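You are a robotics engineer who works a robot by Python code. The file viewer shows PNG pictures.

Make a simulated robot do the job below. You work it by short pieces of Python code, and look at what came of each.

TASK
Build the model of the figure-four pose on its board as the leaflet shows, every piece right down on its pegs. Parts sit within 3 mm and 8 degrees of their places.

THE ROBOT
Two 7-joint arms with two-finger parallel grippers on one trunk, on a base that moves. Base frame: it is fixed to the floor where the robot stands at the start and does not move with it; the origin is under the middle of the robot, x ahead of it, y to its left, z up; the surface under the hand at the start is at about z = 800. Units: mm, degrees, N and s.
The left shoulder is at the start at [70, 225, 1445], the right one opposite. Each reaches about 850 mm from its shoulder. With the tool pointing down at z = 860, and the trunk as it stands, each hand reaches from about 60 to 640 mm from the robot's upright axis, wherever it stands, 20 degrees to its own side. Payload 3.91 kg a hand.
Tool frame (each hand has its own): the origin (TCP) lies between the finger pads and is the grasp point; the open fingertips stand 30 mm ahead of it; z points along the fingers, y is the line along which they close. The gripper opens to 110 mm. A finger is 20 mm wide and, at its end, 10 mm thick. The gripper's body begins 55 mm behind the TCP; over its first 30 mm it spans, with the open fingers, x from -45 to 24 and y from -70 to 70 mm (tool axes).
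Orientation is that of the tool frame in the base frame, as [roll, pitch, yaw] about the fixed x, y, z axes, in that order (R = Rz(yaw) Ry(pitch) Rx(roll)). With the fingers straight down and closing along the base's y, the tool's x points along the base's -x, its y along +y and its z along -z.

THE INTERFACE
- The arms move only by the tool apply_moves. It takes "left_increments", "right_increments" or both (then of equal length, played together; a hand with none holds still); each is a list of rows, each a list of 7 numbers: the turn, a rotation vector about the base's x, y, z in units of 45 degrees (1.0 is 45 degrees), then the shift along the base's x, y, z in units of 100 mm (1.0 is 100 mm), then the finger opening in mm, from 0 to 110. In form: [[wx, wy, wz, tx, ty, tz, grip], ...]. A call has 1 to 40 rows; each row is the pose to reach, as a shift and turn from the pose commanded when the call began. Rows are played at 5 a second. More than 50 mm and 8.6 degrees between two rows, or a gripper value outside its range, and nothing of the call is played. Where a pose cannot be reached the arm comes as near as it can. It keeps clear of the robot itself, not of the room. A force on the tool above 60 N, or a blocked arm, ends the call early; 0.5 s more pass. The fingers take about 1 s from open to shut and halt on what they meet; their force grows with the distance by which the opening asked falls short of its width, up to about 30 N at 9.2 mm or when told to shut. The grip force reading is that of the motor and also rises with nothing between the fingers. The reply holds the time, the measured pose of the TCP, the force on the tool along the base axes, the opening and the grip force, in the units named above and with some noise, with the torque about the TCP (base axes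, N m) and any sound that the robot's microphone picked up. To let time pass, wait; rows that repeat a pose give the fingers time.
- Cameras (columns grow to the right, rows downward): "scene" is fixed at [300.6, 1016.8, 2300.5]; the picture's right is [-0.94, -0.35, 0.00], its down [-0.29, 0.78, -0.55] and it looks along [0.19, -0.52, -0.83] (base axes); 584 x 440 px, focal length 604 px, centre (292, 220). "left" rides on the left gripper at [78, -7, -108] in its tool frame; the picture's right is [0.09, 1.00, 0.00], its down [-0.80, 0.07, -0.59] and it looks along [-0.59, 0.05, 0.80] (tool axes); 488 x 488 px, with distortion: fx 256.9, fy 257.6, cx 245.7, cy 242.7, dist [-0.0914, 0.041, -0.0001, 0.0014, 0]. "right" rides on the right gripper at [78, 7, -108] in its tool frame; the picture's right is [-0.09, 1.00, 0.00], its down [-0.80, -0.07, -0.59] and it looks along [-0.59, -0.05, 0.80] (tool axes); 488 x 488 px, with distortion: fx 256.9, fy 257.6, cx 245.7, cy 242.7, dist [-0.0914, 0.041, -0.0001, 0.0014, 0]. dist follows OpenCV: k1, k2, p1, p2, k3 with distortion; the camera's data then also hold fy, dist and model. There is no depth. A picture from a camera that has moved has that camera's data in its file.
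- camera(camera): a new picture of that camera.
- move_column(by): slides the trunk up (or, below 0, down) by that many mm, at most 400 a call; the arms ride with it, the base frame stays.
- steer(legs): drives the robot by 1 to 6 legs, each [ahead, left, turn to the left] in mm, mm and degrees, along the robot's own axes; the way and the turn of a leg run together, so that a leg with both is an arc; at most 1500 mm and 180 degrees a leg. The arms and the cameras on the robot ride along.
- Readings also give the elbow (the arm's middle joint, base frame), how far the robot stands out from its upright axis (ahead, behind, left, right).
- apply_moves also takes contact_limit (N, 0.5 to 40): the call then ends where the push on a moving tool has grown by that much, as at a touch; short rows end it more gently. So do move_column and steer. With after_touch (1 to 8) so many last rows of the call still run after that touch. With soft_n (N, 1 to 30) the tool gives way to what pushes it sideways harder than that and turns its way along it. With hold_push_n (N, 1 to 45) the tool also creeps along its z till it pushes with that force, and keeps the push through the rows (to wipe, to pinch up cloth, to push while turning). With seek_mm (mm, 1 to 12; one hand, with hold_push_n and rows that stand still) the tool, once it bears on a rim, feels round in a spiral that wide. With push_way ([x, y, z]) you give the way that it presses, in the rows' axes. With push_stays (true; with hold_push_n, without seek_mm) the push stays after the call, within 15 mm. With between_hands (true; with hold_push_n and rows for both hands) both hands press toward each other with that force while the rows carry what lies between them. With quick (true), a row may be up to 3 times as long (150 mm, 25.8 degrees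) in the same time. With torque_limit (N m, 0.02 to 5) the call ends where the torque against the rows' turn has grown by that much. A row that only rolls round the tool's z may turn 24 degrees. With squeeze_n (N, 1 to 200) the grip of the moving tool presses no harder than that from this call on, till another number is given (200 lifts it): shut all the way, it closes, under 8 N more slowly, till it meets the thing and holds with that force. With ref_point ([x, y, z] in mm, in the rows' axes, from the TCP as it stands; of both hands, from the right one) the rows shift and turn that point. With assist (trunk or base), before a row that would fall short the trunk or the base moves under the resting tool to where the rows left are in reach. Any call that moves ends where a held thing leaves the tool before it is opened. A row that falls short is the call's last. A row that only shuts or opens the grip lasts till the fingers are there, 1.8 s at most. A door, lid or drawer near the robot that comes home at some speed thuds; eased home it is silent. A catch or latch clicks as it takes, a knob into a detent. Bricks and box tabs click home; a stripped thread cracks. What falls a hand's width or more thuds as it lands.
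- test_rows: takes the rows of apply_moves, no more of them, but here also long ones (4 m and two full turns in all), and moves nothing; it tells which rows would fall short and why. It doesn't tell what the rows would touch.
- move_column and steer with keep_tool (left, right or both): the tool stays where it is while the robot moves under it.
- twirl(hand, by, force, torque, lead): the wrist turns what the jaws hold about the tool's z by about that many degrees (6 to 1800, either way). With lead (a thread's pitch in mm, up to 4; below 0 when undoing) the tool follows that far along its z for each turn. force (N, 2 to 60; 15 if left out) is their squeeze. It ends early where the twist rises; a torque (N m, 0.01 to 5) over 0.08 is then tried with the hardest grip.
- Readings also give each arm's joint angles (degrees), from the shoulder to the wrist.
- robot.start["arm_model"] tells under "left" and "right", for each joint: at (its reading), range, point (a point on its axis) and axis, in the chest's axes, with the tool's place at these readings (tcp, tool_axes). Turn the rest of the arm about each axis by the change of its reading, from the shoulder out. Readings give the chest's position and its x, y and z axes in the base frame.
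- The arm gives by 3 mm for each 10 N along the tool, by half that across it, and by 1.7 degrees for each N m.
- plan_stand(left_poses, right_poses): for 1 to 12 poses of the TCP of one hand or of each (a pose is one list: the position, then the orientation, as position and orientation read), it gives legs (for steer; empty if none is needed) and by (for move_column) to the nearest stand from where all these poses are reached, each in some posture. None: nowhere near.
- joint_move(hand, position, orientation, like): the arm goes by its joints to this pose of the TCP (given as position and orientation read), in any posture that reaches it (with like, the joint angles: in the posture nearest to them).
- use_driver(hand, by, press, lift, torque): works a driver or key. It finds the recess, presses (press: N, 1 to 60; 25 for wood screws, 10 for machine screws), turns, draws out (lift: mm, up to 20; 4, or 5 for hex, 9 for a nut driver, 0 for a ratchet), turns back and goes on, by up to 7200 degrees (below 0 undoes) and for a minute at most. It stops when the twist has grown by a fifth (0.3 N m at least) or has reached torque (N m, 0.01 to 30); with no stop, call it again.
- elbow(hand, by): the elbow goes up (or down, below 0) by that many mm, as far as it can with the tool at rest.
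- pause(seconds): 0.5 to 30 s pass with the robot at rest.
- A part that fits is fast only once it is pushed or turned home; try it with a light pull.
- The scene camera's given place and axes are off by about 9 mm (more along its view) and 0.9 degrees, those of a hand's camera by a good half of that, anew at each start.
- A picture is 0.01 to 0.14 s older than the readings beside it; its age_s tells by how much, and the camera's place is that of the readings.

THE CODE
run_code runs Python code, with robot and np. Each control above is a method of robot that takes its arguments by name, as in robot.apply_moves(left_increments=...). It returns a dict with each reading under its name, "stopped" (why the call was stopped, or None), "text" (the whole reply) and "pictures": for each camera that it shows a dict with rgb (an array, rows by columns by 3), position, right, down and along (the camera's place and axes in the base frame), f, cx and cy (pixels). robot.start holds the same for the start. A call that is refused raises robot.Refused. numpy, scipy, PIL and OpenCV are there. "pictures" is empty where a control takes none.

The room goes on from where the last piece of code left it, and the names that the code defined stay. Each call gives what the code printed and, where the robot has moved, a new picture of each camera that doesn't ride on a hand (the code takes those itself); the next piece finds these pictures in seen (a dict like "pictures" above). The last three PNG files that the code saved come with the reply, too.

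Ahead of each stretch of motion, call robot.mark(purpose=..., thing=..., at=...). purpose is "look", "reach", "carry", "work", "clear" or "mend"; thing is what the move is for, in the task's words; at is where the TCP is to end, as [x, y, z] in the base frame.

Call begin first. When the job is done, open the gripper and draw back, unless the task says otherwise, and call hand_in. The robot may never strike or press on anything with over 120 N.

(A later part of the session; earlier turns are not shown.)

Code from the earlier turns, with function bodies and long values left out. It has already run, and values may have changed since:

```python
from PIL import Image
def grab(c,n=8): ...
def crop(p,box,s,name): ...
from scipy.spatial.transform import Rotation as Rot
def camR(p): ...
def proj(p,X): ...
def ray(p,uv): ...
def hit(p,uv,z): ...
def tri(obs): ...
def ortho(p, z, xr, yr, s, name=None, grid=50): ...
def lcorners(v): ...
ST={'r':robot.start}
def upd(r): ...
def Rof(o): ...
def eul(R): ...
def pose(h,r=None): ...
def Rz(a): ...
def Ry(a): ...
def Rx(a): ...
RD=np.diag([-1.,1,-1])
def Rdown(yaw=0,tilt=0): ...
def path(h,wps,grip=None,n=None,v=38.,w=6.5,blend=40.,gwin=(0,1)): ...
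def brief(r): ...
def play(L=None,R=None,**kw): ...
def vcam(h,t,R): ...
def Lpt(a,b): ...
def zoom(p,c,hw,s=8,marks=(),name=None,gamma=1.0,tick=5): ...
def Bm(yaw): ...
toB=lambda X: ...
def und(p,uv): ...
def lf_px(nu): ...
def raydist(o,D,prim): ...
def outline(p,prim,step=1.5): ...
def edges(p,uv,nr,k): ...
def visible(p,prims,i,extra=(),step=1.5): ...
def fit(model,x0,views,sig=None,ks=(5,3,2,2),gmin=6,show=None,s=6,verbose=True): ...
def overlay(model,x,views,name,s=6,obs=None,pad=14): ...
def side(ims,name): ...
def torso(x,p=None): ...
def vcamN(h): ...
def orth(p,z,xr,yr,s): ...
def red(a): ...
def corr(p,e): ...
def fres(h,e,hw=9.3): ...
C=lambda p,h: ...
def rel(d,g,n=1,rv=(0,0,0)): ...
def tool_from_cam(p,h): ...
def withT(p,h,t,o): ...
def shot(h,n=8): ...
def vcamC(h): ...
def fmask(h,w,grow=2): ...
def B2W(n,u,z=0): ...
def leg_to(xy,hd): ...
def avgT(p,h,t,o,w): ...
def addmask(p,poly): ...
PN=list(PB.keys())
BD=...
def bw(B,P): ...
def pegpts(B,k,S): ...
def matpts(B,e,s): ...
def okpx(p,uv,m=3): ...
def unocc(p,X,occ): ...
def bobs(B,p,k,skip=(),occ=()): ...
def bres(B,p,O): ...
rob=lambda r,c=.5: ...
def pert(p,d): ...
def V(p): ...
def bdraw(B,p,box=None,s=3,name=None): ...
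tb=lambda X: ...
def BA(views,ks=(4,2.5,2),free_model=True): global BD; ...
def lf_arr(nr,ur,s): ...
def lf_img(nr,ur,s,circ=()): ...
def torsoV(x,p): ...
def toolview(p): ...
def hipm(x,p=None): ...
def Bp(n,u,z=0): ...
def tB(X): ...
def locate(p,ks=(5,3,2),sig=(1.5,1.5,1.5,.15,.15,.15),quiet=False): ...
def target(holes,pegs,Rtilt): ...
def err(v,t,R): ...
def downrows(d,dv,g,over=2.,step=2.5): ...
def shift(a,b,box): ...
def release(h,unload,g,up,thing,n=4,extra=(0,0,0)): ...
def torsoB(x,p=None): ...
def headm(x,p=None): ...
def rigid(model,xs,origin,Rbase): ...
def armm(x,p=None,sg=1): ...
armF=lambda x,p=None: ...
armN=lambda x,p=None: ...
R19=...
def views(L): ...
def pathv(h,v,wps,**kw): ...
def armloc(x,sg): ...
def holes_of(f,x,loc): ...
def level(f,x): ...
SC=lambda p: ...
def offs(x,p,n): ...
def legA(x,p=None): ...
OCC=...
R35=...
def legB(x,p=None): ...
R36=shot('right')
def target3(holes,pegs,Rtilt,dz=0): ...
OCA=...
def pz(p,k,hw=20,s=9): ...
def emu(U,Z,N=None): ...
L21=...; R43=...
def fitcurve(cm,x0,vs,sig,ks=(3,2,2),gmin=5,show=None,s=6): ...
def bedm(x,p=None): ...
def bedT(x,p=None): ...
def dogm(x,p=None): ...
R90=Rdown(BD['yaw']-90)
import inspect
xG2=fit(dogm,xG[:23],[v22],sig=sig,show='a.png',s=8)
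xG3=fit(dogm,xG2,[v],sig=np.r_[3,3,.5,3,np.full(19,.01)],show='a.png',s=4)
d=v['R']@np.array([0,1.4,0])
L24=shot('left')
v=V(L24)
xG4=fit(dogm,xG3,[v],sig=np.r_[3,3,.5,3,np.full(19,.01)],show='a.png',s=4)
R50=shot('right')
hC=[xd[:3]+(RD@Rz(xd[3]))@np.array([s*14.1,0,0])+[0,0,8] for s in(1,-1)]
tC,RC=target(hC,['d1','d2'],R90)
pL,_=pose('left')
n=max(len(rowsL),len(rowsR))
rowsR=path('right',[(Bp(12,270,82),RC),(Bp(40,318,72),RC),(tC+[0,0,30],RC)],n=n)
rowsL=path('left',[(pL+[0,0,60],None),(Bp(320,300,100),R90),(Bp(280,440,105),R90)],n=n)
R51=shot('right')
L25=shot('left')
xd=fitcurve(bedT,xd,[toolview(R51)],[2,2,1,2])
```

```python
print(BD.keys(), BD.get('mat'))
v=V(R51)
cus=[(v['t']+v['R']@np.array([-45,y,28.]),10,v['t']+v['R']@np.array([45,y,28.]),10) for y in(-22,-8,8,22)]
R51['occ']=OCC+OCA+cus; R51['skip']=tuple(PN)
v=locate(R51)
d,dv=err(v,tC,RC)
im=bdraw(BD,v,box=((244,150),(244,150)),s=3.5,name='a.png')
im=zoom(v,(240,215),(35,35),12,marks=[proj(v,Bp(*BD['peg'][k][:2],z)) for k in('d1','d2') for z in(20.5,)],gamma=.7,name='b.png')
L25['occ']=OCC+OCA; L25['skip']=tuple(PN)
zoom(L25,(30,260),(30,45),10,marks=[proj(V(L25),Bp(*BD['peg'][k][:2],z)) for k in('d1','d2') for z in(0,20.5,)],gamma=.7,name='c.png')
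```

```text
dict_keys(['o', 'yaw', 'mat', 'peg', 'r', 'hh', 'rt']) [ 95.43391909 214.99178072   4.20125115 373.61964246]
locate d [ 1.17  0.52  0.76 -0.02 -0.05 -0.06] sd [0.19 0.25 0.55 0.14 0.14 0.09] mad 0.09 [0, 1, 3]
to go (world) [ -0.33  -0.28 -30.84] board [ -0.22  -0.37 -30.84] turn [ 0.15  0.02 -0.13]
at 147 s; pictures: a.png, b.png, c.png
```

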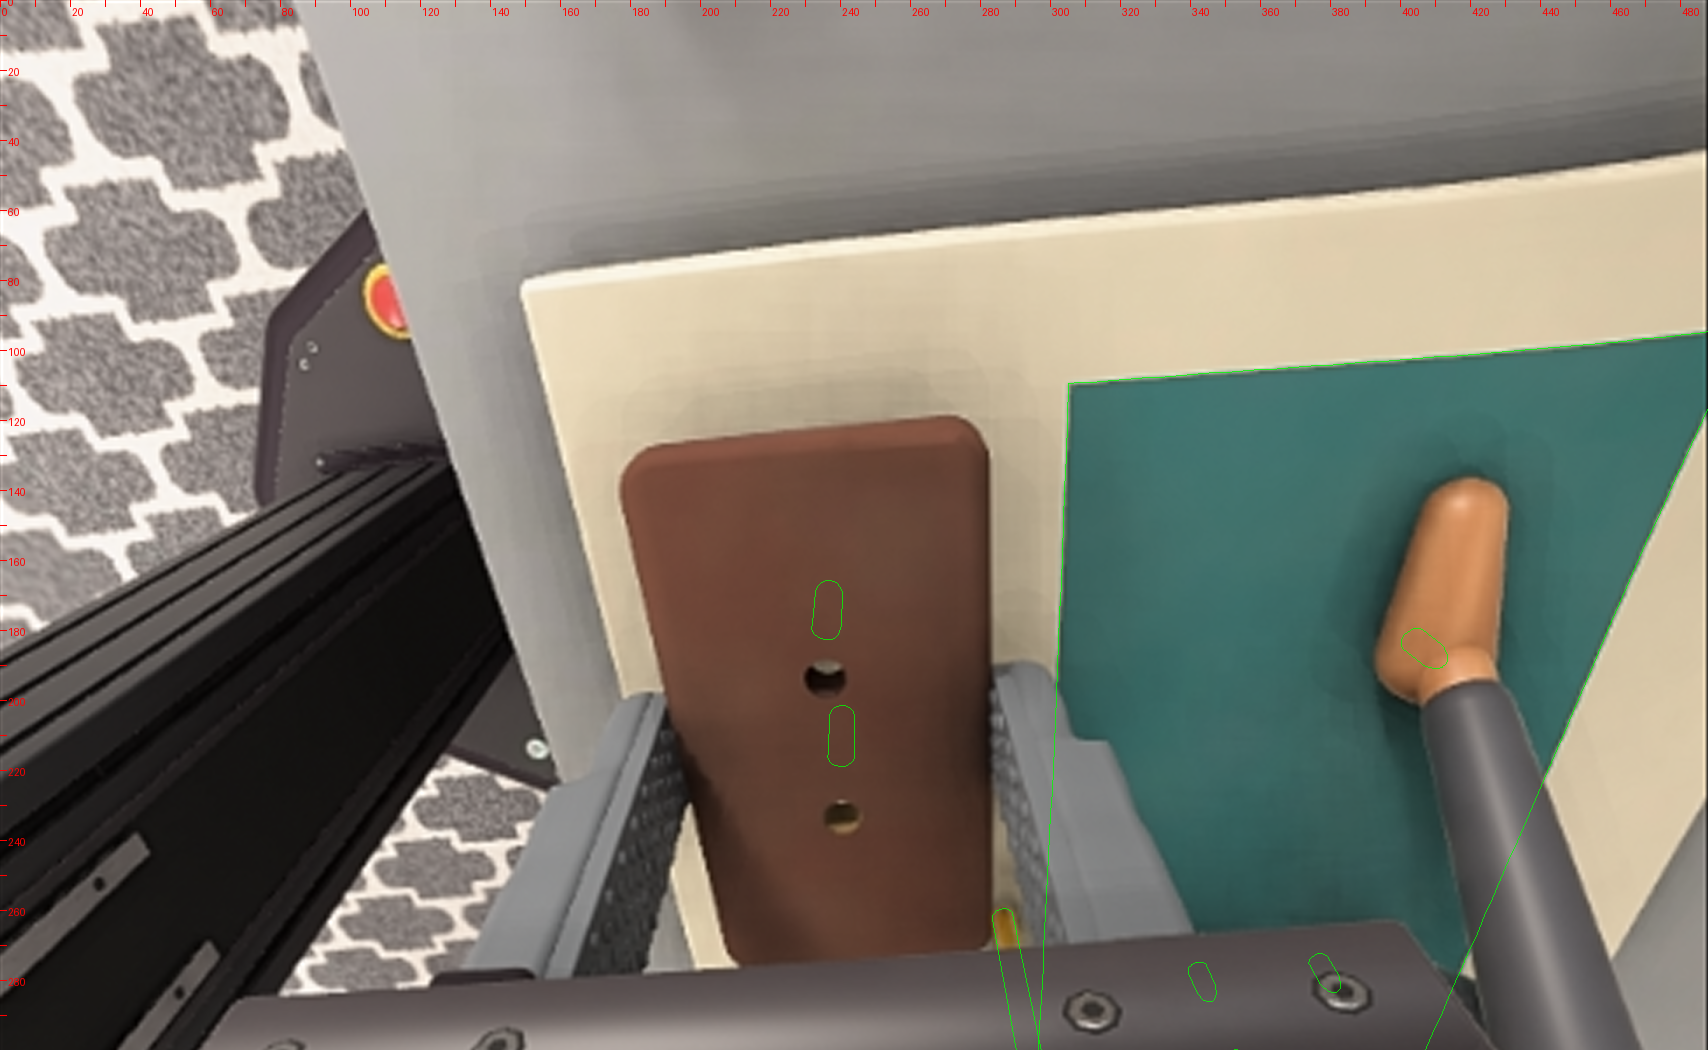

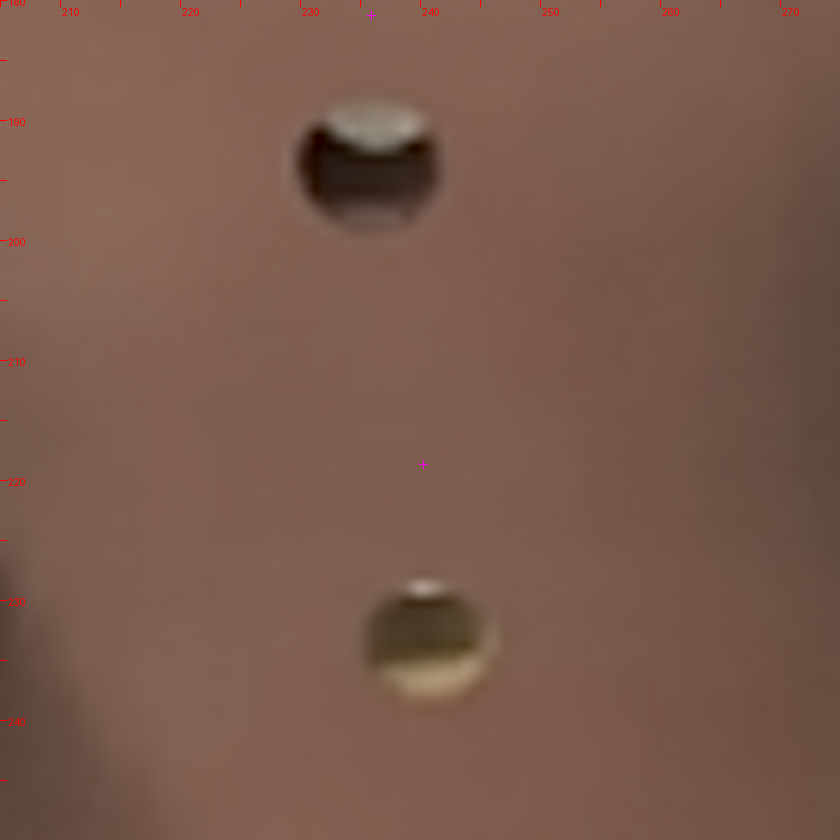

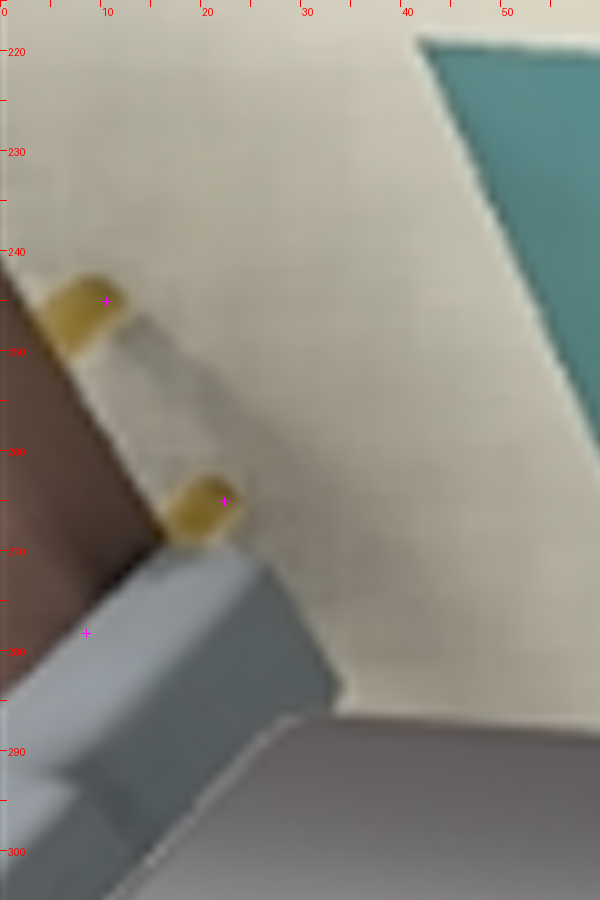

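```python
robot.mark(purpose='carry',thing='cushion',at=[float(x) for x in tC])
r=play(None,downrows(d,dv,0,over=2.,step=3.),contact_limit=5)
R52=shot('right'); R52['occ']=OCC+OCA+cus; R52['skip']=tuple(PN); v=locate(R52); d,dv=err(v,tC,RC)
zoom(v,(240,200),(110,100),5,gamma=.7,name='b.png')
```

```text
left [696.4, 479.7, 925.8] [-180.0, 0.3, 71.9] F [0.0, -0.3, -0.3] T [-0.01, -0.01, 0.02] w 34.4 21.2 q [95.4, 45.8, -121.9, 95.9, -61.6, 1.0, 50.1]
right [439.0, 444.2, 856.5] [-179.9, 0.0, 72.1] F [0.9, -1.4, 1.6] T [0.12, 0.02, 0.02] w 55.0 22.0 q [4.6, -3.3, -71.5, 92.7, 24.7, -97.9, 136.1]
t 149.8 base [162.8, 392.4, -19.0] chest [167.7, 393.7, 1317.7] stopped: stopped in row 11 (right hand): the force on the tool changed by as much as was asked; the commanded pose now lies on the row's line, as far along as the tool got
  | right joints allow a turn about the tool's z of: [60.0, -130.0]
  | stopped in row 11 (right hand): the force on the tool changed by as much as was asked; the commanded pose now lies on the row's line, as far along as the tool got
shot right [439.1 444.1 856.3] [-179.92   -0.     72.06] diff [ 0.3 -0.3 -0.4]
locate d [-0.38 -0.   -0.14 -0.02  0.   -0.01] sd [0.16 0.25 0.6  0.13 0.14 0.1 ] mad 0.1 [0, 1, 3]
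to go (world) [ 0.26 -0.44 -1.53] board [ 0.39 -0.34 -1.53] turn [-0.01 -0.08 -0.16]
at 150 s; pictures: scene, b.png
```

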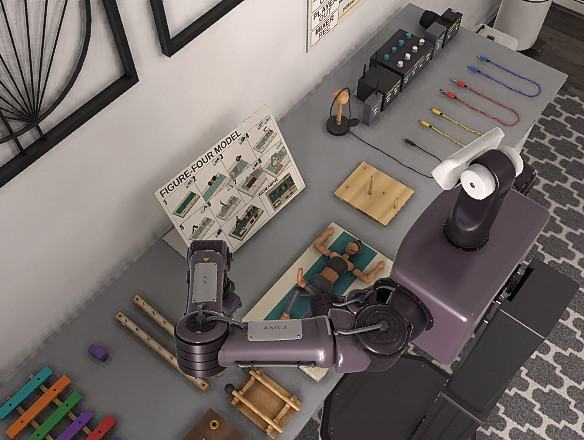

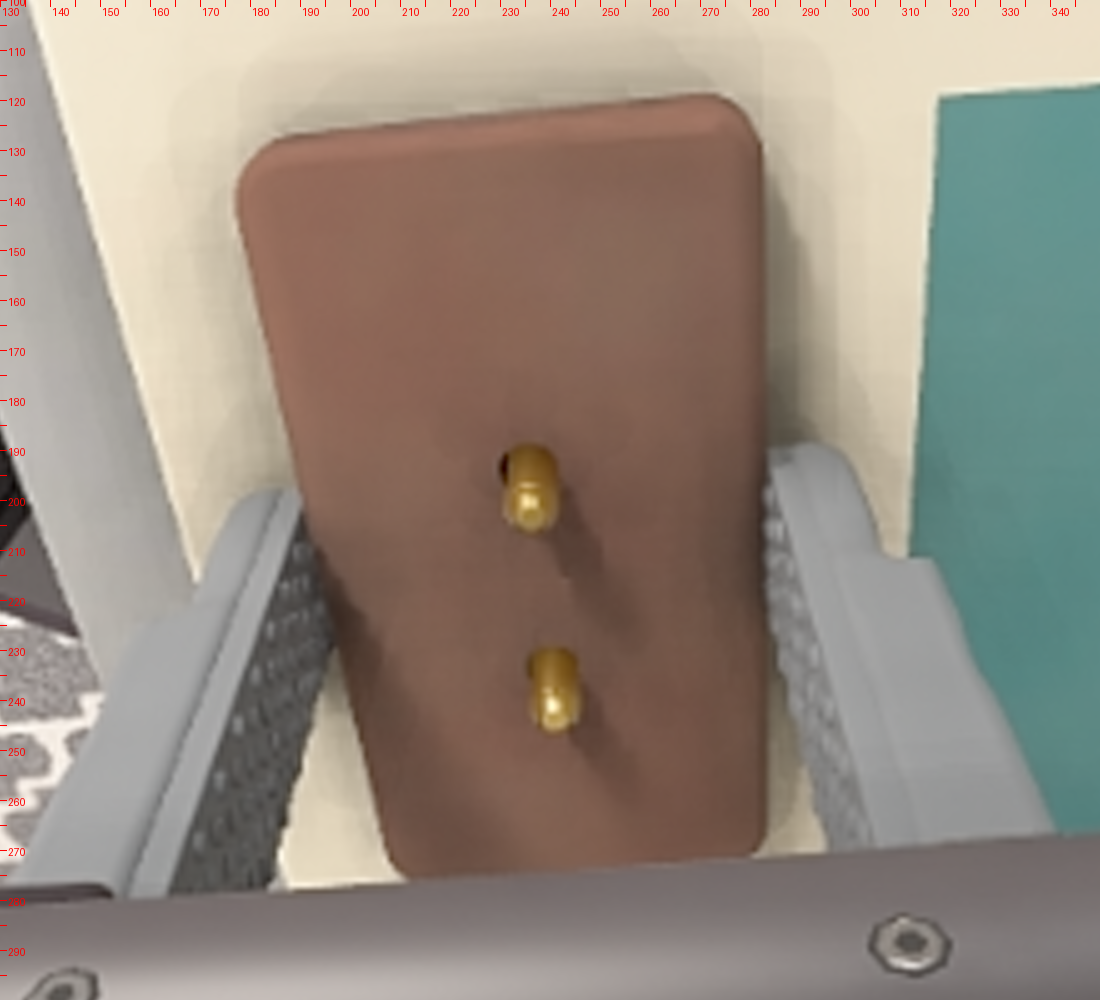

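```python
robot.mark(purpose='work',thing='cushion',at=[float(x) for x in tC])
r=play(None,rel((0,0,-3.5),0,2)+[rel((0,0,-3.5),0,1)[0]]*2,contact_limit=14)
R53=shot('right'); R53['occ']=OCC+OCA+cus; R53['skip']=tuple(PN); v=locate(R53); d,dv=err(v,tC,RC)
xd2=fitcurve(bedT,xd,[toolview(R53)],[2,2,1,2])
zoom(v,(240,200),(110,100),5,gamma=.7,name='b.png')
```

```text
left [696.1, 479.9, 925.9] [-180.0, 0.3, 71.9] F [0.3, -0.6, -0.1] T [-0.03, 0.02, 0.05] w 34.4 21.9 q [95.4, 45.8, -121.9, 95.7, -61.5, 1.1, 50.0]
right [438.9, 444.2, 856.1] [-179.8, -0.1, 72.0] F [-1.7, -1.9, 10.2] T [0.1, 0.15, 0.03] w 55.0 22.0 q [4.4, -3.3, -71.0, 92.7, 24.7, -97.8, 135.7]
t 150.8 base [162.7, 392.4, -19.0] chest [166.1, 393.4, 1316.8] stopped: None
  | right joints allow a turn about the tool's z of: [60.0, -140.0]
shot right [439.  443.5 855.5] [-1.798e+02 -1.000e-01  7.203e+01] diff [ 0.2 -1.4 -1.1]
locate d [-0.34 -0.17  0.27 -0.04 -0.    0.  ] sd [0.16 0.25 0.59 0.13 0.14 0.1 ] mad 0.08 [0, 1, 3]
to go (world) [ 0.34  0.27 -1.18] board [ 0.24  0.36 -1.18] turn [-0.12 -0.16 -0.16]
x [-1.59, -0.09, 24.01, -0.05] rms 0.34 n 91
at 151 s; pictures: scene, b.png
```

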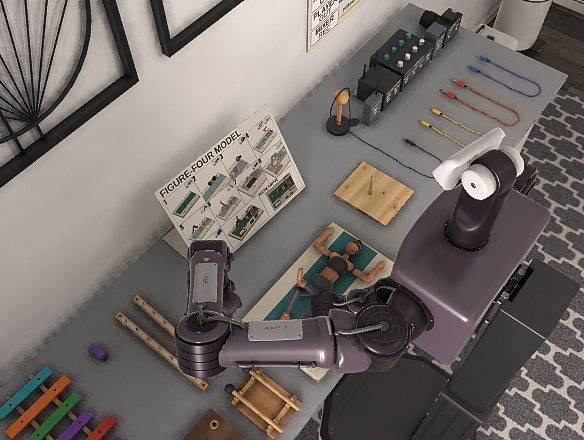

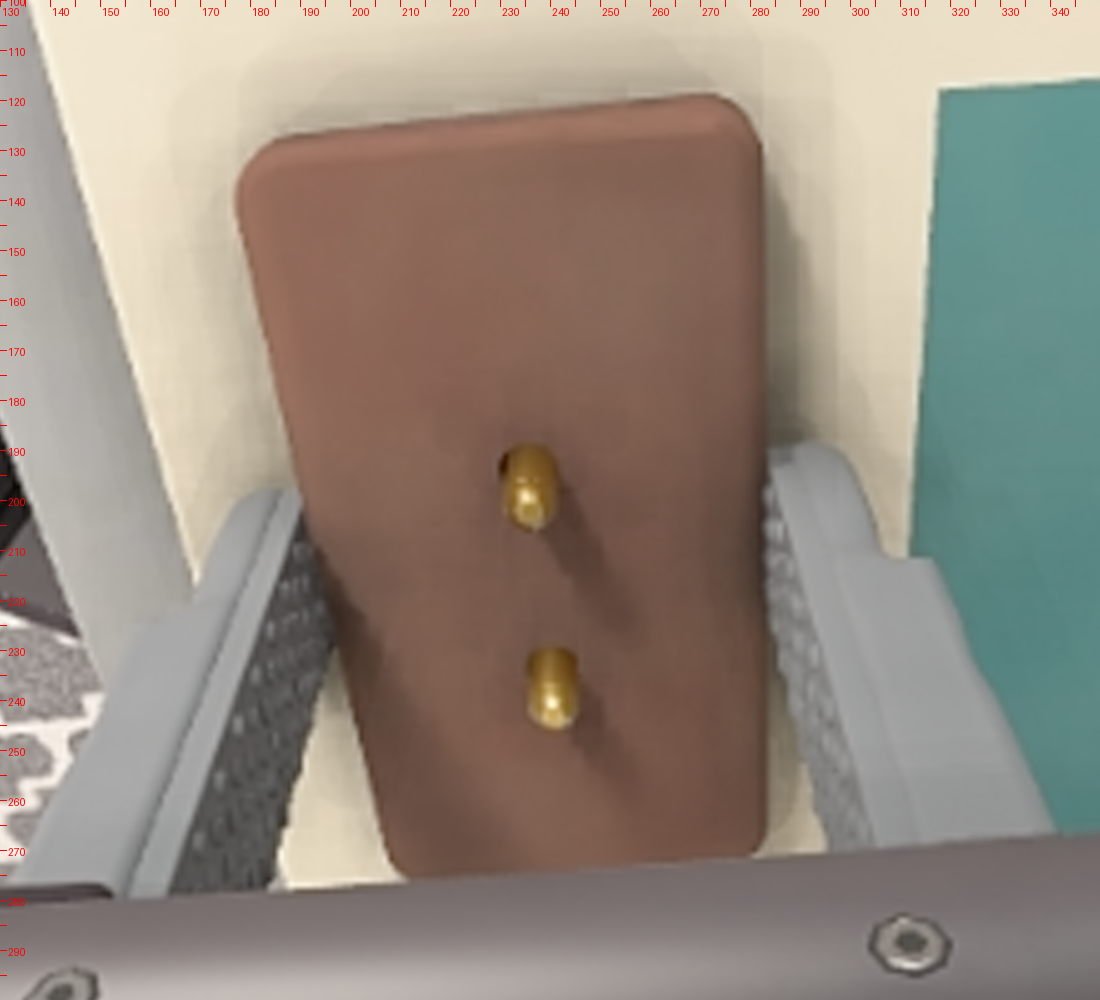

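```python
B1=np.array([215,-250,815.])
ims=[]
for nm in [k for k in globals() if k[0] in 'LR' and k[1:].isdigit() and k!='R90']:
    p=globals()[nm]
    if not isinstance(p,dict) or 'h' not in p: continue
    v=V(p); c=(B1-v['position'])@camR(v)
    if c[2]<0 or np.hypot(c[0],c[1])>1.5*c[2]: continue
    uv=proj(v,B1)
    if okpx(v,uv[None],2)[0]: print(nm,uv.round(),np.linalg.norm(c).round())
B2=np.array([975,655,815.])
print()
for nm in [k for k in globals() if k[0] in 'LR' and k[1:].isdigit() and k!='R90']:
    p=globals()[nm]
    if not isinstance(p,dict) or 'h' not in p: continue
    v=V(p); c=(B2-v['position'])@camR(v)
    if c[2]<0 or np.hypot(c[0],c[1])>1.5*c[2]: continue
    uv=proj(v,B2)
    if okpx(v,uv[None],2)[0]: print(nm,uv.round(),np.linalg.norm(c).round())
# dog in hand
vt=toolview(L25); vt.pop('i',None)
xs=xG2[:23].copy(); xs[:4]=0
dogT=rigid(dogm,xs,np.zeros(3),RD)
xdg=fit(dogT,np.array([18.56,-.08,34.4,0,0,0]),[vt],sig=np.array([2,2,1,2,2,.5]),show='a.png',s=5)
vt=toolview(L24); vt.pop('i',None)
xdg0=fit(dogT,np.array([18.56,-.08,34.4,0,0,0]),[vt],sig=np.array([2,2,1,2,2,.5]))
```

```text
R35 [424. 242.] 421.0
R36 [443. 276.] 385.0
R37 [443. 277.] 386.0
R38 [426. 255.] 411.0
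R43 [ 69. 275.] 558.0
R48 [281. 234.] 254.0

x [18.97, -0.1, 33.4, 0.06, 0.23, -0.01] rms 0.21 n 115
x [18.94, -0.08, 33.35, 0.03, 0.11, -0.02] rms 0.23 n 116
at 151 s; pictures: a.png
```

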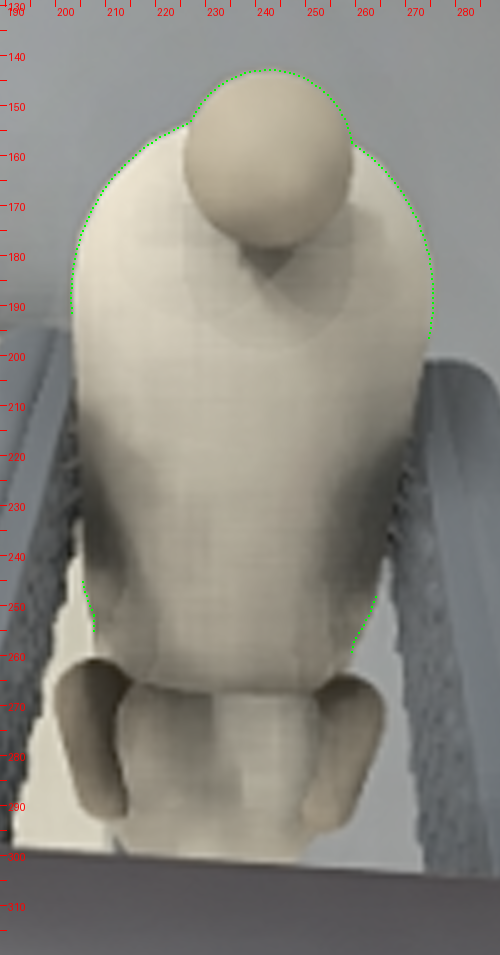

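```python
ims=[]
for nm in ['R35','R36','R43','R48','R19','L21']:
    v=V(globals()[nm]); uv=proj(v,B1); print(nm,uv.round(),v['position'].round())
    ims.append(zoom(v,np.clip(uv,30,458),(32,32),8,gamma=.6,marks=[uv]))
side(ims[:3],'a.png'); side(ims[3:],'b.png')
```

```text
R35 [424. 242.] [ 496. -100. 1091.]
R36 [443. 276.] [ 495.  -95. 1028.]
R43 [ 69. 275.] [ 586.    8. 1143.]
R48 [281. 234.] [ 238. -104. 1022.]
R19 [488. 301.] [ 703.   49. 1107.]
L21 [178. 294.] [ 416.  214. 1248.]
at 151 s; pictures: a.png, b.png
```

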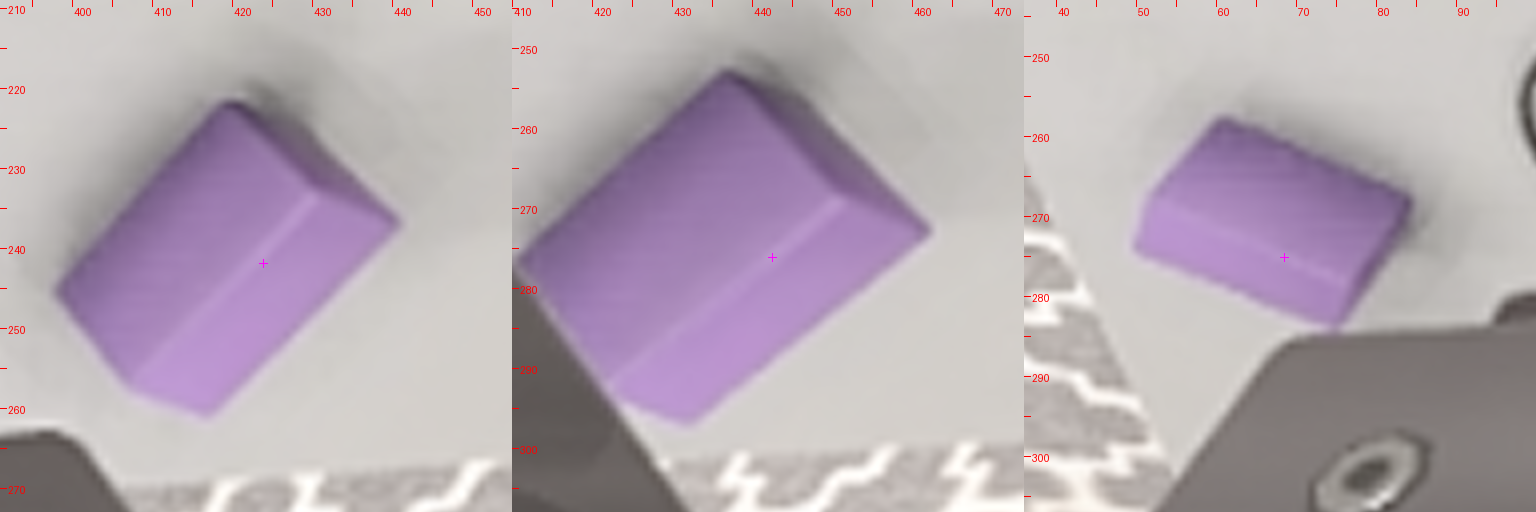

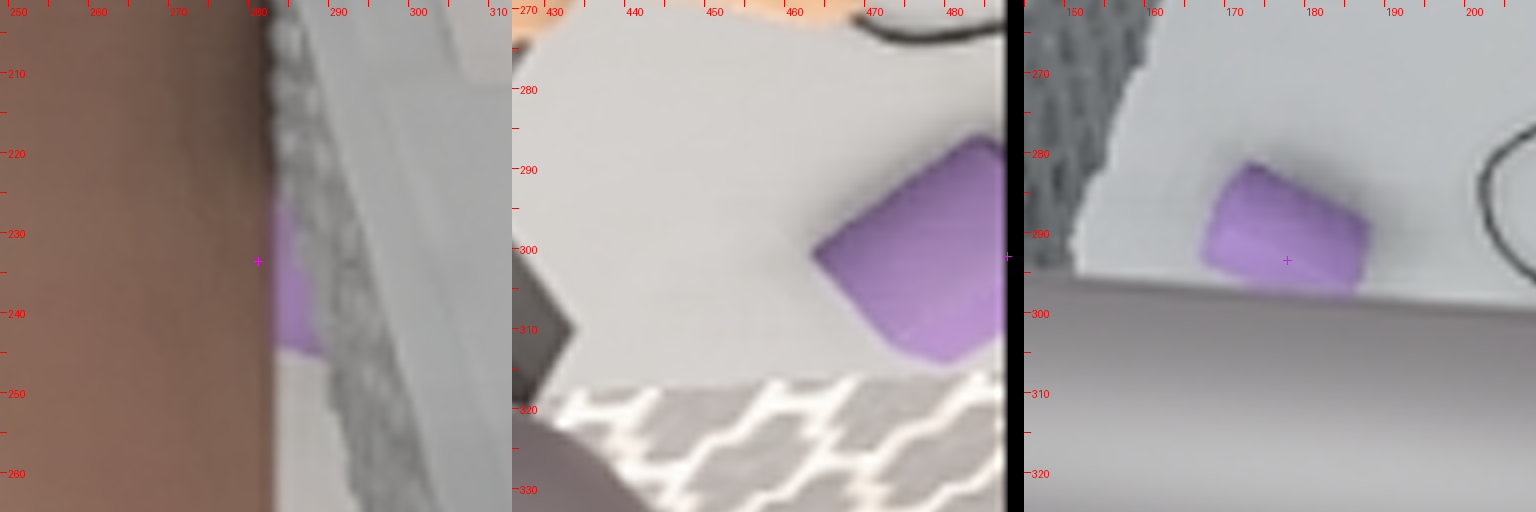

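```python
def boxedges(o,Rm,L,W,H,cam,r=1.2,inner=False):
    """silhouette edges of a rounded box; origin at bottom centre"""
    h=np.array([L/2-r,W/2-r,H/2-r]); c=o+Rm@np.array([0,0,H/2]); q=(cam-c)@Rm; out=[]
    for ax in range(3):
        a,b=(ax+1)%3,(ax+2)%3
        for sa in(-1,1):
            for sb in(-1,1):
                key=(ax,sa,sb)
                va=sa*q[a]>h[a]+r; vb=sb*q[b]>h[b]+r
                out.append((key,va,vb))
    return h,c,q,out
def mkbox(x0,getpose,r=1.2):
    keys={}
    def cm(x,p):
        o,Rm,L,W,H=getpose(x,p); h,c,q,E=boxedges(o,Rm,L,W,H,p['position'],r)
        kk=id(p['rgb']),tuple(np.round(p['position'],0))
        if kk not in keys: keys[kk]=[k for k,va,vb in E if va!=vb]
        res=[]
        for ax,sa,sb in keys[kk]:
            a,b=(ax+1)%3,(ax+2)%3; n=int(max(6,[L0_,W0_,H0_][ax]/2)); P=np.zeros((n,3)); P[:,ax]=np.linspace(-.85,.85,n)*h[ax]; P[:,a]=sa*h[a]; P[:,b]=sb*h[b]
            dv=np.array([sa*h[a]-q[a],sb*h[b]-q[b]]); nr=np.array([dv[1],-dv[0]]); nr/=np.linalg.norm(nr)
            if nr[0]*sa+nr[1]*sb<0: nr=-nr
            P[:,a]+=r*nr[0]; P[:,b]+=r*nr[1]; res.append(c+P@Rm.T)
        return res
    return cm
L0_,W0_,H0_=47,20,32
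gp=lambda x,p:(np.array(x[:3])+offs(x,p,7),Rz(x[3]),x[4],x[5],x[6])
vs=[V(R35),V(R36),V(R43),V(L21),V(R19)]
for i,v in enumerate(vs): v['i']=i
A,_=tri([(vs[0],np.array([419,221.5])),(vs[1],np.array([436.5,252.5])),(vs[2],np.array([84.5,268]))]); print(A,_)
Bq,_=tri([(vs[0],np.array([397,245.3])),(vs[2],np.array([60.5,257.5]))]); print(Bq,_)
hd=np.degrees(np.arctan2(*(A-Bq)[1::-1])); mid=(A+Bq)/2; nrm=Rz(hd)@np.array([0,1,0]); 
if nrm@(vs[0]['position']-mid)>0: nrm=-nrm
c0=mid+nrm*10; print(hd,c0)
x0=np.r_[c0[:2],800,hd,48,20,32,np.zeros(15)]
xB1=fitcurve(mkbox(x0,gp),x0,vs,np.r_[4,4,.3,4,3,3,3,np.full(15,.8)],ks=(3,2,2,1.5),show='a.png',s=8)
print(tB(xB1[:3]))
```

```text
[ 233.66410183 -254.42629799  793.08998264] [array([-0.3,  0.2]), array([0.7, 0. ]), array([ 0.1, -0.3])]
[ 205.2498273  -221.45735052  796.74145037] [array([-0. ,  0.1]), array([ 0.1, -0. ])]
-49.24360553487991 [ 211.88204328 -244.47026721  794.91571651]
x [218.38, -241.32, 799.8, -43.63, 45.0, 19.64, 28.84, 0.31, -1.17, 0.25, 0.36, 0.44, -0.8, 0.08, 0.41, -0.41, -0.78, -0.01, 0.38, 0.29, 0.46, -0.87] rms 0.24 n 375
[  53.11058049 -394.26967735  -22.64259204]
at 151 s; pictures: a.png
```

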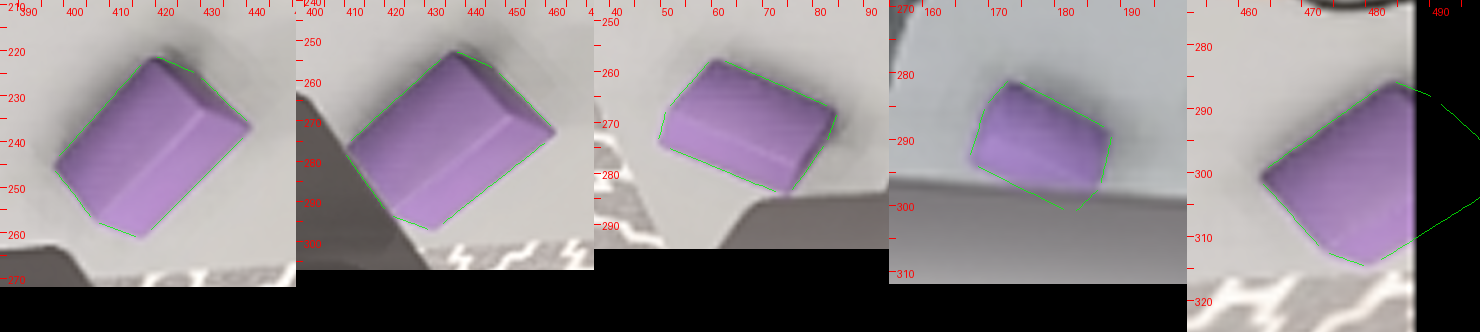

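```python
r=release('right',2.8,72,50,'cushion',extra=Rz(BD['yaw'])@np.array([-12,-12,0]))
R54=shot('right')
RB1=Rdown(xB1[3]); hovB1=np.r_[xB1[:2],925.]
xdg_use=xdg.copy(); xdg_use[2]=33.9; xdg_use[3:]=0
hG=holes_of(dogT,xdg_use,[(34.1,0,0),(5.9,0,0)]); print(hG)
tG,RGs=target(hG,['d1','d2'],R90); tG=tG+[0,0,8.3]; print(tB(tG),eul(RGs))
wR=[(Bp(10,260,92),R90),(Bp(10,-150,100),Rdown(-70)),(hovB1,RB1)]
rowsR=path('right',wR,grip=44,v=42,blend=60); n=len(rowsR); print(n)
wL=[(Bp(160,420,102),RGs),(Bp(60,345,85),RGs),(tG+[0,0,21],RGs)]
rowsL=path('left',wL,n=n)
print(robot.test_rows(left_increments=rowsL,right_increments=rowsR)['text'][:700])
print(np.c_[np.array([tB(pose('right')[0]+np.array(r[3:6])*100) for r in rowsR]),np.array([tB(pose('left')[0]+np.array(r[3:6])*100) for r in rowsL])].round(0))
Image.fromarray(R54['rgb']).resize((976,976),Image.LANCZOS).save('b.png')
```

```text
left [696.4, 479.8, 926.0] [-180.0, 0.3, 71.9] F [0.2, 0.4, -1.1] T [0.0, -0.02, 0.02] w 34.4 21.4 q [95.4, 45.9, -121.9, 95.9, -61.6, 1.0, 50.1]
right [421.5, 435.3, 905.0] [179.9, 0.3, 72.0] F [-0.3, -0.1, 0.0] T [0.04, 0.01, 0.02] w 71.9 0.1 q [7.8, -0.1, -75.3, 102.9, 26.1, -106.7, 139.1]
t 152.8 base [162.8, 392.4, -19.0] chest [167.2, 392.4, 1318.1] stopped: None
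  | right joints allow a turn about the tool's z of: [60.0, -130.0]
shot right [421.9 435.1 905.2] [179.92   0.32  71.97] diff [ 0.8 -0.3  0.4]
[array([-15.12603688,  -0.09573164,  33.9       ]), array([13.07396312, -0.09573164, 33.9       ])]
[ 48.42958887 324.89580285  42.2       ] [180.           0.          71.84291738]
20
right hand would fall short: row 10, 11, 12, 13, 14, 15, 16, 17, 18, 19, 20 (row 10: the arm would meet the robot's body; short by 27.0 mm and 3.0 degrees; another posture of the arm reaches the last pose; with assist the robot looks for a place from which the rows are in reach)
[[  30.  303.   84.  278.  440.  104.]
 [  19.  276.   88.  266.  438.  103.]
 [  13.  238.   91.  251.  435.  103.]
 [  10.  199.   93.  235.  433.  103.]
 [  10.  159.   94.  220.  430.  103.]
 [  10.  119.   95.  205.  427.  103.]
 [  10.   79.   96.  189.  424.  102.]
 [  10.   40.   96.  175.  420.  102.]
 [  10.   -0.   97.  161.  415.  101.]
 [  10.  -40.   98.  147.  408.   99.]
 [  10.  -80.   99.  134.  400.   97.]
 [  11. -119.   99.  121.  391.   95.]
 [  14. -159.  100.  109.  382.   93.]
 [  19. -198.  100.   97.  373.   91.]
 [  25. -238.  101.   85.  363.   89.]
 [  32. -277.  101.   74.  354.   84.]
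 [  39. -316.  102.   63.  344.   80.]
 [  46. -355.  102.   54.  335.   74.]
 [  51. -384.  102.   50.  327.   66.]
 [  53. -394.  103.   48.  325.   63.]]
at 153 s; pictures: scene, b.png
```

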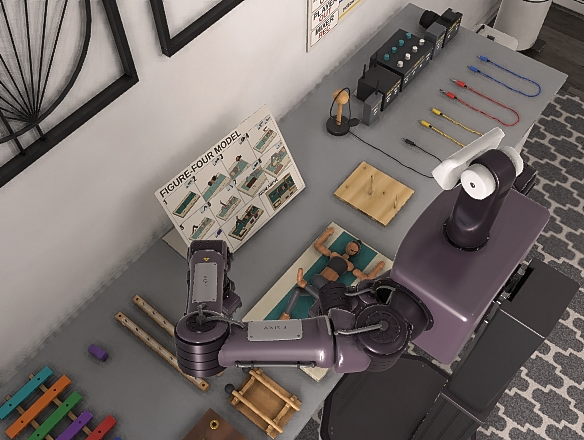

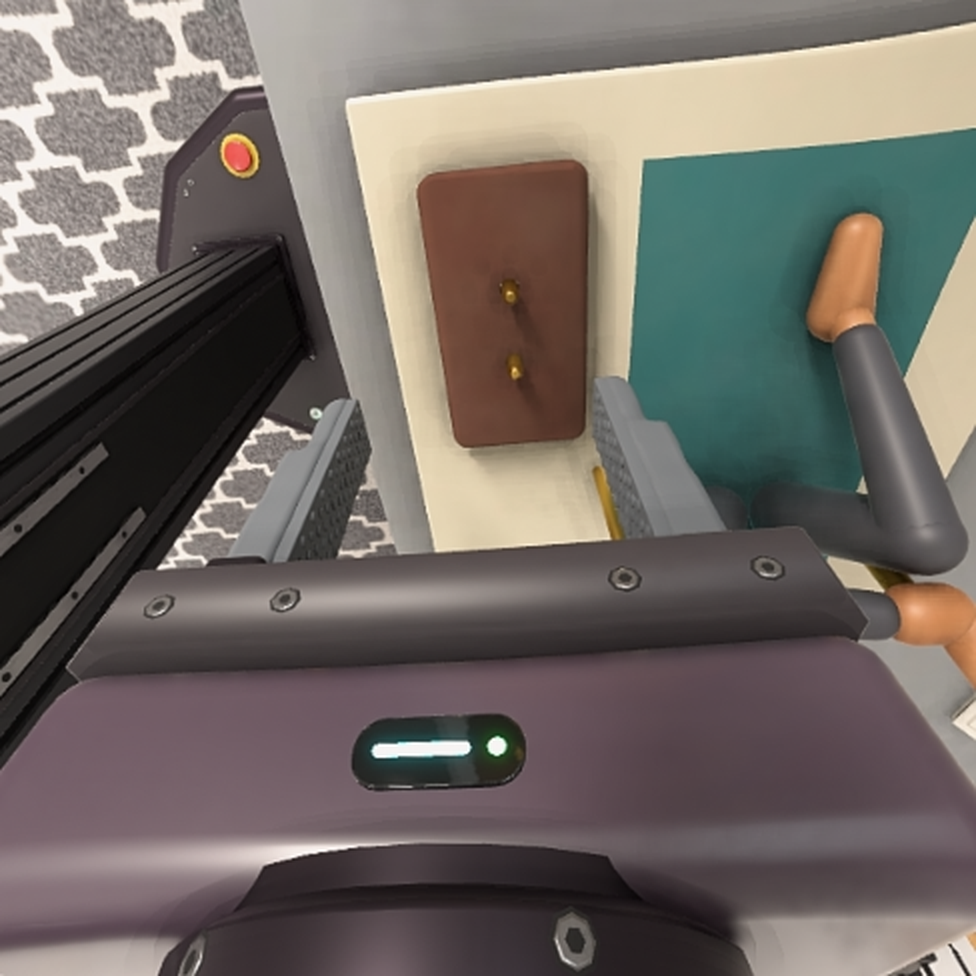

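```python
opts={}
for nn in (50,80):
  for zz in (80,100):
    for ym in (-108,-90,-70):
        wR=[(Bp(12,250,85),R90),(Bp(nn*.8,60,zz),Rdown((ym-108)/2)),(Bp(nn,-120,zz),Rdown(ym)),(hovB1,RB1)]
        rows=path('right',wR,grip=44,v=42,blend=60)
        t=robot.test_rows(right_increments=rows)['text']; print(nn,zz,ym,len(rows),t[:200]); opts[nn,zz,ym]=wR
```

```text
50 80 -108 23 right hand would fall short: row 15, 16, 17, 18, 19, 20, 21, 22, 23 (row 15: the arm would meet the robot's body; short by 17.0 mm and 4.0 degrees; another posture of the arm reaches the last pose; wi
50 80 -90 20 right hand would fall short: row 13, 14, 15, 16, 17, 18, 19, 20 (row 13: the arm would meet the robot's body; short by 7.0 mm and 1.0 degrees; another posture of the arm reaches the last pose; with as
50 80 -70 19 right hand would fall short: row 12, 13, 14, 15, 16, 17, 18, 19 (row 12: the arm would meet the robot's body; short by 31.0 mm and 3.0 degrees; another posture of the arm reaches the last pose; with a
50 100 -108 23 right hand would fall short: row 15, 16, 17, 18, 19, 20, 21, 22, 23 (row 15: the arm would meet the robot's body; short by 20.0 mm and 5.0 degrees; another posture of the arm reaches the last pose; wi
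50 100 -90 20 right hand would fall short: row 13, 14, 15, 16, 17, 18, 19, 20 (row 13: the arm would meet the robot's body; short by 10.0 mm and 2.0 degrees; another posture of the arm reaches the last pose; with a
50 100 -70 19 right hand would fall short: row 12, 13, 14, 15, 16, 17, 18, 19 (row 12: the arm would meet the robot's body; short by 21.0 mm and 2.0 degrees; another posture of the arm reaches the last pose; with a
80 80 -108 23 right hand would fall short: row 16, 17, 18, 19, 20, 21, 22, 23 (row 16: the arm would meet the robot's body; short by 24.0 mm and 6.0 degrees; another posture of the arm reaches the last pose; with a
80 80 -90 20 right hand would fall short: row 14, 15, 16, 17, 18, 19, 20 (row 14: the arm would meet the robot's body; short by 36.0 mm and 6.0 degrees; another posture of the arm reaches the last pose; with assis
80 80 -70 20 right hand would fall short: row 13, 14, 15, 16, 17, 18, 19, 20 (row 13: the arm would meet the robot's body; short by 36.0 mm and 3.0 degrees; another posture of the arm reaches the last pose; with a
80 100 -108 23 right hand would fall short: row 16, 17, 18, 19, 20, 21, 22, 23 (row 16: the arm would meet the robot's body; short by 27.0 mm and 6.0 degrees; another posture of the arm reaches the last pose; with a
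80 100 -90 20 right hand would fall short: row 14, 15, 16, 17, 18, 19, 20 (row 14: the arm would meet the robot's body; short by 37.0 mm and 6.0 degrees; another posture of the arm reaches the last pose; with assis
80 100 -70 20 right hand would fall short: row 13, 14, 15, 16, 17, 18, 19, 20 (row 13: the arm would meet the robot's body; short by 39.0 mm and 4.0 degrees; another posture of the arm reaches the last pose; with a
at 153 s; pictures: scene
```

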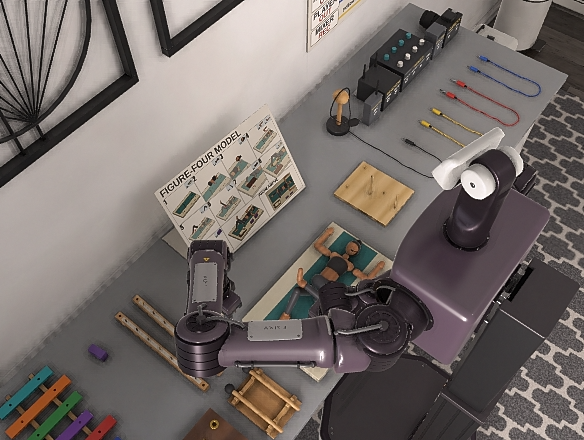

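```python
for nm in ['R44','R45','R46','R47','R48','R49']:
    p=globals()[nm]; print(nm,p['t'].round(),tB(p['t']).round(),eul(p['R']).round())
print(robot.start['arm_model']['right'])
print(ST['r']['right_elbow'],tB(ST['r']['right_elbow']))
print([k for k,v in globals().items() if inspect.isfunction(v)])
```

```text
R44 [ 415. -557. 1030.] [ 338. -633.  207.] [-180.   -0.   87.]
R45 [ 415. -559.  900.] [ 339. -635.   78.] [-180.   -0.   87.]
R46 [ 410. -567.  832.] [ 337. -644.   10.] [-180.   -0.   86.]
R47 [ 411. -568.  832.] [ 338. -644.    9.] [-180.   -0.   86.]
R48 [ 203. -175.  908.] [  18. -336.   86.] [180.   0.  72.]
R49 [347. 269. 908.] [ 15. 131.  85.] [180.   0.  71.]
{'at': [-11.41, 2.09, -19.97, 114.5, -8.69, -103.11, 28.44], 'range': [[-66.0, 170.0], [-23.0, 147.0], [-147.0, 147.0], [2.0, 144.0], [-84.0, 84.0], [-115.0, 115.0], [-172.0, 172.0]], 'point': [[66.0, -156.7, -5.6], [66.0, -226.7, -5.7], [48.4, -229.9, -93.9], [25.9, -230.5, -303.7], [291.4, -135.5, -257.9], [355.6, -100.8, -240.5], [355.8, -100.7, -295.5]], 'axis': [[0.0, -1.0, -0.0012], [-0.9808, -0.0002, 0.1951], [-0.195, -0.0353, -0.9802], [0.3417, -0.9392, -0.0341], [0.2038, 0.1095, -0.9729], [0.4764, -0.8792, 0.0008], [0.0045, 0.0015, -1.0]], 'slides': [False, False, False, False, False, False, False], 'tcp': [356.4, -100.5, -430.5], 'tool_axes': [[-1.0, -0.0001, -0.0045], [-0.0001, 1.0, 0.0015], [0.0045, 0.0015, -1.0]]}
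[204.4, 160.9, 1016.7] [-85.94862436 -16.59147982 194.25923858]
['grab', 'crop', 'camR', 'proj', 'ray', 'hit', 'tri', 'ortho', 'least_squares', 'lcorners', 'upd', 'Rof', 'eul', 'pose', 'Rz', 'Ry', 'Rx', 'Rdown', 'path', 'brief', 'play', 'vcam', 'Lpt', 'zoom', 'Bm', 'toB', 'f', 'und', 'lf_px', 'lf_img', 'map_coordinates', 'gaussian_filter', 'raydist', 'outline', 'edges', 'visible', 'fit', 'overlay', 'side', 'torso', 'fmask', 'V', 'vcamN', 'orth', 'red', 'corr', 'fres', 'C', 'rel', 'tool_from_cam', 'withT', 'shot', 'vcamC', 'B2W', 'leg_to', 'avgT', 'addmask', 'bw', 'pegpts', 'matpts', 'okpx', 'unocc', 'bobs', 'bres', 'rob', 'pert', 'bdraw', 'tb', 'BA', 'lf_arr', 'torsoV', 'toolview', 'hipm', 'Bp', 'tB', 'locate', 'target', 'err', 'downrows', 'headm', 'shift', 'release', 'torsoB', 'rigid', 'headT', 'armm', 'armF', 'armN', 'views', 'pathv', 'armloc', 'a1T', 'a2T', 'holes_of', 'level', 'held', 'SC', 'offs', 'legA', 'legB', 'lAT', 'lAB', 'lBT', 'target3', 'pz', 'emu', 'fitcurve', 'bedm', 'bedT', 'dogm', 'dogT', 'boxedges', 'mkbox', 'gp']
at 153 s; pictures: none, as the robot has not moved
```

```python
def tst(h,wps,**kw):
    rows=path(h,wps,**kw); t=robot.test_rows(**{h+'_increments':rows})['text']; 
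    return rows,(t.split('\n')[0][:150] if 'every row' not in t else 'OK')
for name,wR,kw in [
 ('const',[(Bp(12,250,85),R90),(Bp(18,-336,86),R90)],dict(v=42)),
 ('const slow',[(Bp(12,250,85),R90),(Bp(18,-336,86),R90)],dict(v=18)),
 ('out150',[(Bp(12,230,85),R90),(Bp(60,80,100),R90),(Bp(170,-100,140),Rdown(-90)),(Bp(150,-300,140),Rdown(-60)),(hovB1,RB1)],dict(v=42)),
 ('out250',[(Bp(12,230,85),R90),(Bp(80,80,110),R90),(Bp(260,-100,140),Rdown(-90)),(Bp(200,-350,140),Rdown(-60)),(hovB1,RB1)],dict(v=42)),
 ('otheryaw',[(Bp(12,250,85),R90),(Bp(20,0,90),R90),(Bp(40,-200,90),Rdown(-150)),(hovB1,Rdown(xB1[3]-180))],dict(v=42)),
 ('early yaw',[(Bp(12,250,85),R90),(Bp(20,60,90),Rdown(-44)),(hovB1,RB1)],dict(v=42)),
 ('low',[(Bp(12,250,75),R90),(Bp(20,60,60),R90),(Bp(40,-150,50),Rdown(-90)),(np.r_[hovB1[:2],890],RB1)],dict(v=42)),
 ('high',[(Bp(12,250,90),R90),(Bp(20,60,150),R90),(Bp(40,-150,170),Rdown(-90)),(hovB1,RB1)],dict(v=42)),
 ]:
    try:
        rows,t=tst('right',wR,grip=44,blend=60,**kw); print(name,len(rows),t)
    except Exception as e: print(name,e)
```

```text
const 18 right hand would fall short: row 15, 16, 17, 18 (row 15: the arm would meet the robot's body; short by 9.0 mm and 0.0 degrees; another posture of the 
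const slow 39 right hand would fall short: row 34, 35, 36, 37, 38, 39 (row 34: the arm would meet the robot's body; short by 17.0 mm and 0.0 degrees; another postur
out150 22 right hand would fall short: row 13, 14, 15, 16, 17, 18, 19, 20, 21, 22 (row 13: joint 6 at its end (1 is at the shoulder); short by 28.0 mm and 3.0 d
out250 24 right hand would fall short: row 14, 16, 17, 18, 19, 20, 21, 22, 23, 24 (row 14: joint 6 at its end (1 is at the shoulder); short by 38.0 mm and 5.0 d
otheryaw 28 OK
early yaw 25 right hand would fall short: row 15, 17, 18, 19, 20, 21, 22, 23, 24, 25 (row 15: the arm would meet the robot's body; short by 10.0 mm and 0.0 degrees
low 21 right hand would fall short: row 14, 15, 16, 17, 18, 19, 20, 21 (row 14: the arm would meet the robot's body; short by 22.0 mm and 4.0 degrees; anothe
high 21 right hand would fall short: row 6, 7, 8, 9, 10, 11, 12, 13, 14, 15, 16, 17, 18, 19, 20, 21 (row 6: the arm would meet the robot's body; short by 41.0
at 153 s; pictures: scene
```

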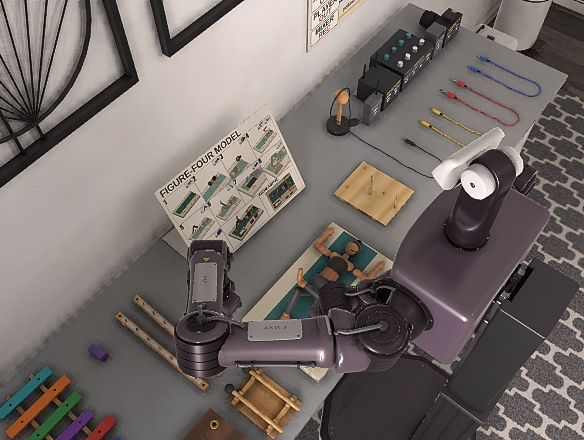

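```python
RB1=Rdown(xB1[3]-180)
def longrows(h,wps,g):
    p0,R0_=pose(h); rows=[]; acc=np.zeros(3); Rp=R0_
    for p,R in wps:
        acc=acc+Rot.from_matrix(R@Rp.T).as_rotvec(degrees=True); Rp=R
        rows.append([*(acc/45).tolist(),*((np.array(p)-p0)/100).tolist(),float(g)])
    return rows
tb1=Bp(27.35,94.15,33)
wR=[(Bp(12,250,85),R90),(Bp(15,150,88),Rdown(-116)),(Bp(38,-200,94),Rdown(-188)),(hovB1,RB1)]
rowsR,t=tst('right',wR,grip=44,v=42,blend=60,w=7.5); print(len(rowsR),t)
full=wR+[(np.r_[xB1[:2],832.5],RB1),(np.r_[xB1[:2],895],RB1),(Bp(35,-150,80),Rdown(-165)),(Bp(27,60,72),R90),(tb1+[0,0,20],R90),(tb1,R90)]
print(robot.test_rows(right_increments=longrows('right',full,44))['text'][:400])
n=len(rowsR)
rowsL=path('left',wL,n=n)
print(robot.test_rows(left_increments=rowsL,right_increments=rowsR)['text'][:700])
print(np.c_[np.array([tB(pose('right')[0]+np.array(r[3:6])*100) for r in rowsR]),np.array(rowsR)[:,2]*45,np.array([tB(pose('left')[0]+np.array(r[3:6])*100) for r in rowsL])].round(0))
```

```text
21 OK
every row is in reach
every row is in reach
[[  31.  302.   83.   -0.  278.  440.  104.]
 [  21.  274.   84.   -0.  267.  438.  103.]
 [  16.  234.   85.   -1.  252.  435.  103.]
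 [  14.  195.   87.   -5.  238.  433.  103.]
 [  15.  156.   88.   -8.  223.  430.  103.]
 [  17.  119.   88.  -14.  209.  428.  103.]
 [  19.   83.   89.  -22.  194.  425.  102.]
 [  22.   48.   90.  -29.  180.  422.  102.]
 [  24.   13.   90.  -36.  167.  417.  101.]
 [  26.  -22.   91.  -43.  153.  411.  100.]
 [  29.  -57.   92.  -51.  141.  404.   98.]
 [  31.  -92.   92.  -58.  129.  396.   97.]
 [  33. -127.   93.  -65.  117.  388.   95.]
 [  36. -163.   93.  -72.  105.  379.   93.]
 [  38. -199.   94.  -80.   93.  370.   91.]
 [  41. -237.   96.  -87.   82.  361.   88.]
 [  44. -276.   97.  -94.   72.  352.   84.]
 [  47. -315.   99. -101.   62.  343.   79.]
 [  50. -355.  101. -108.   54.  334.   73.]
 [  52. -384.  102. -114.   50.  327.   66.]
 [  53. -394.  103. -116.   48.  325.   63.]]
at 153 s; pictures: scene
```

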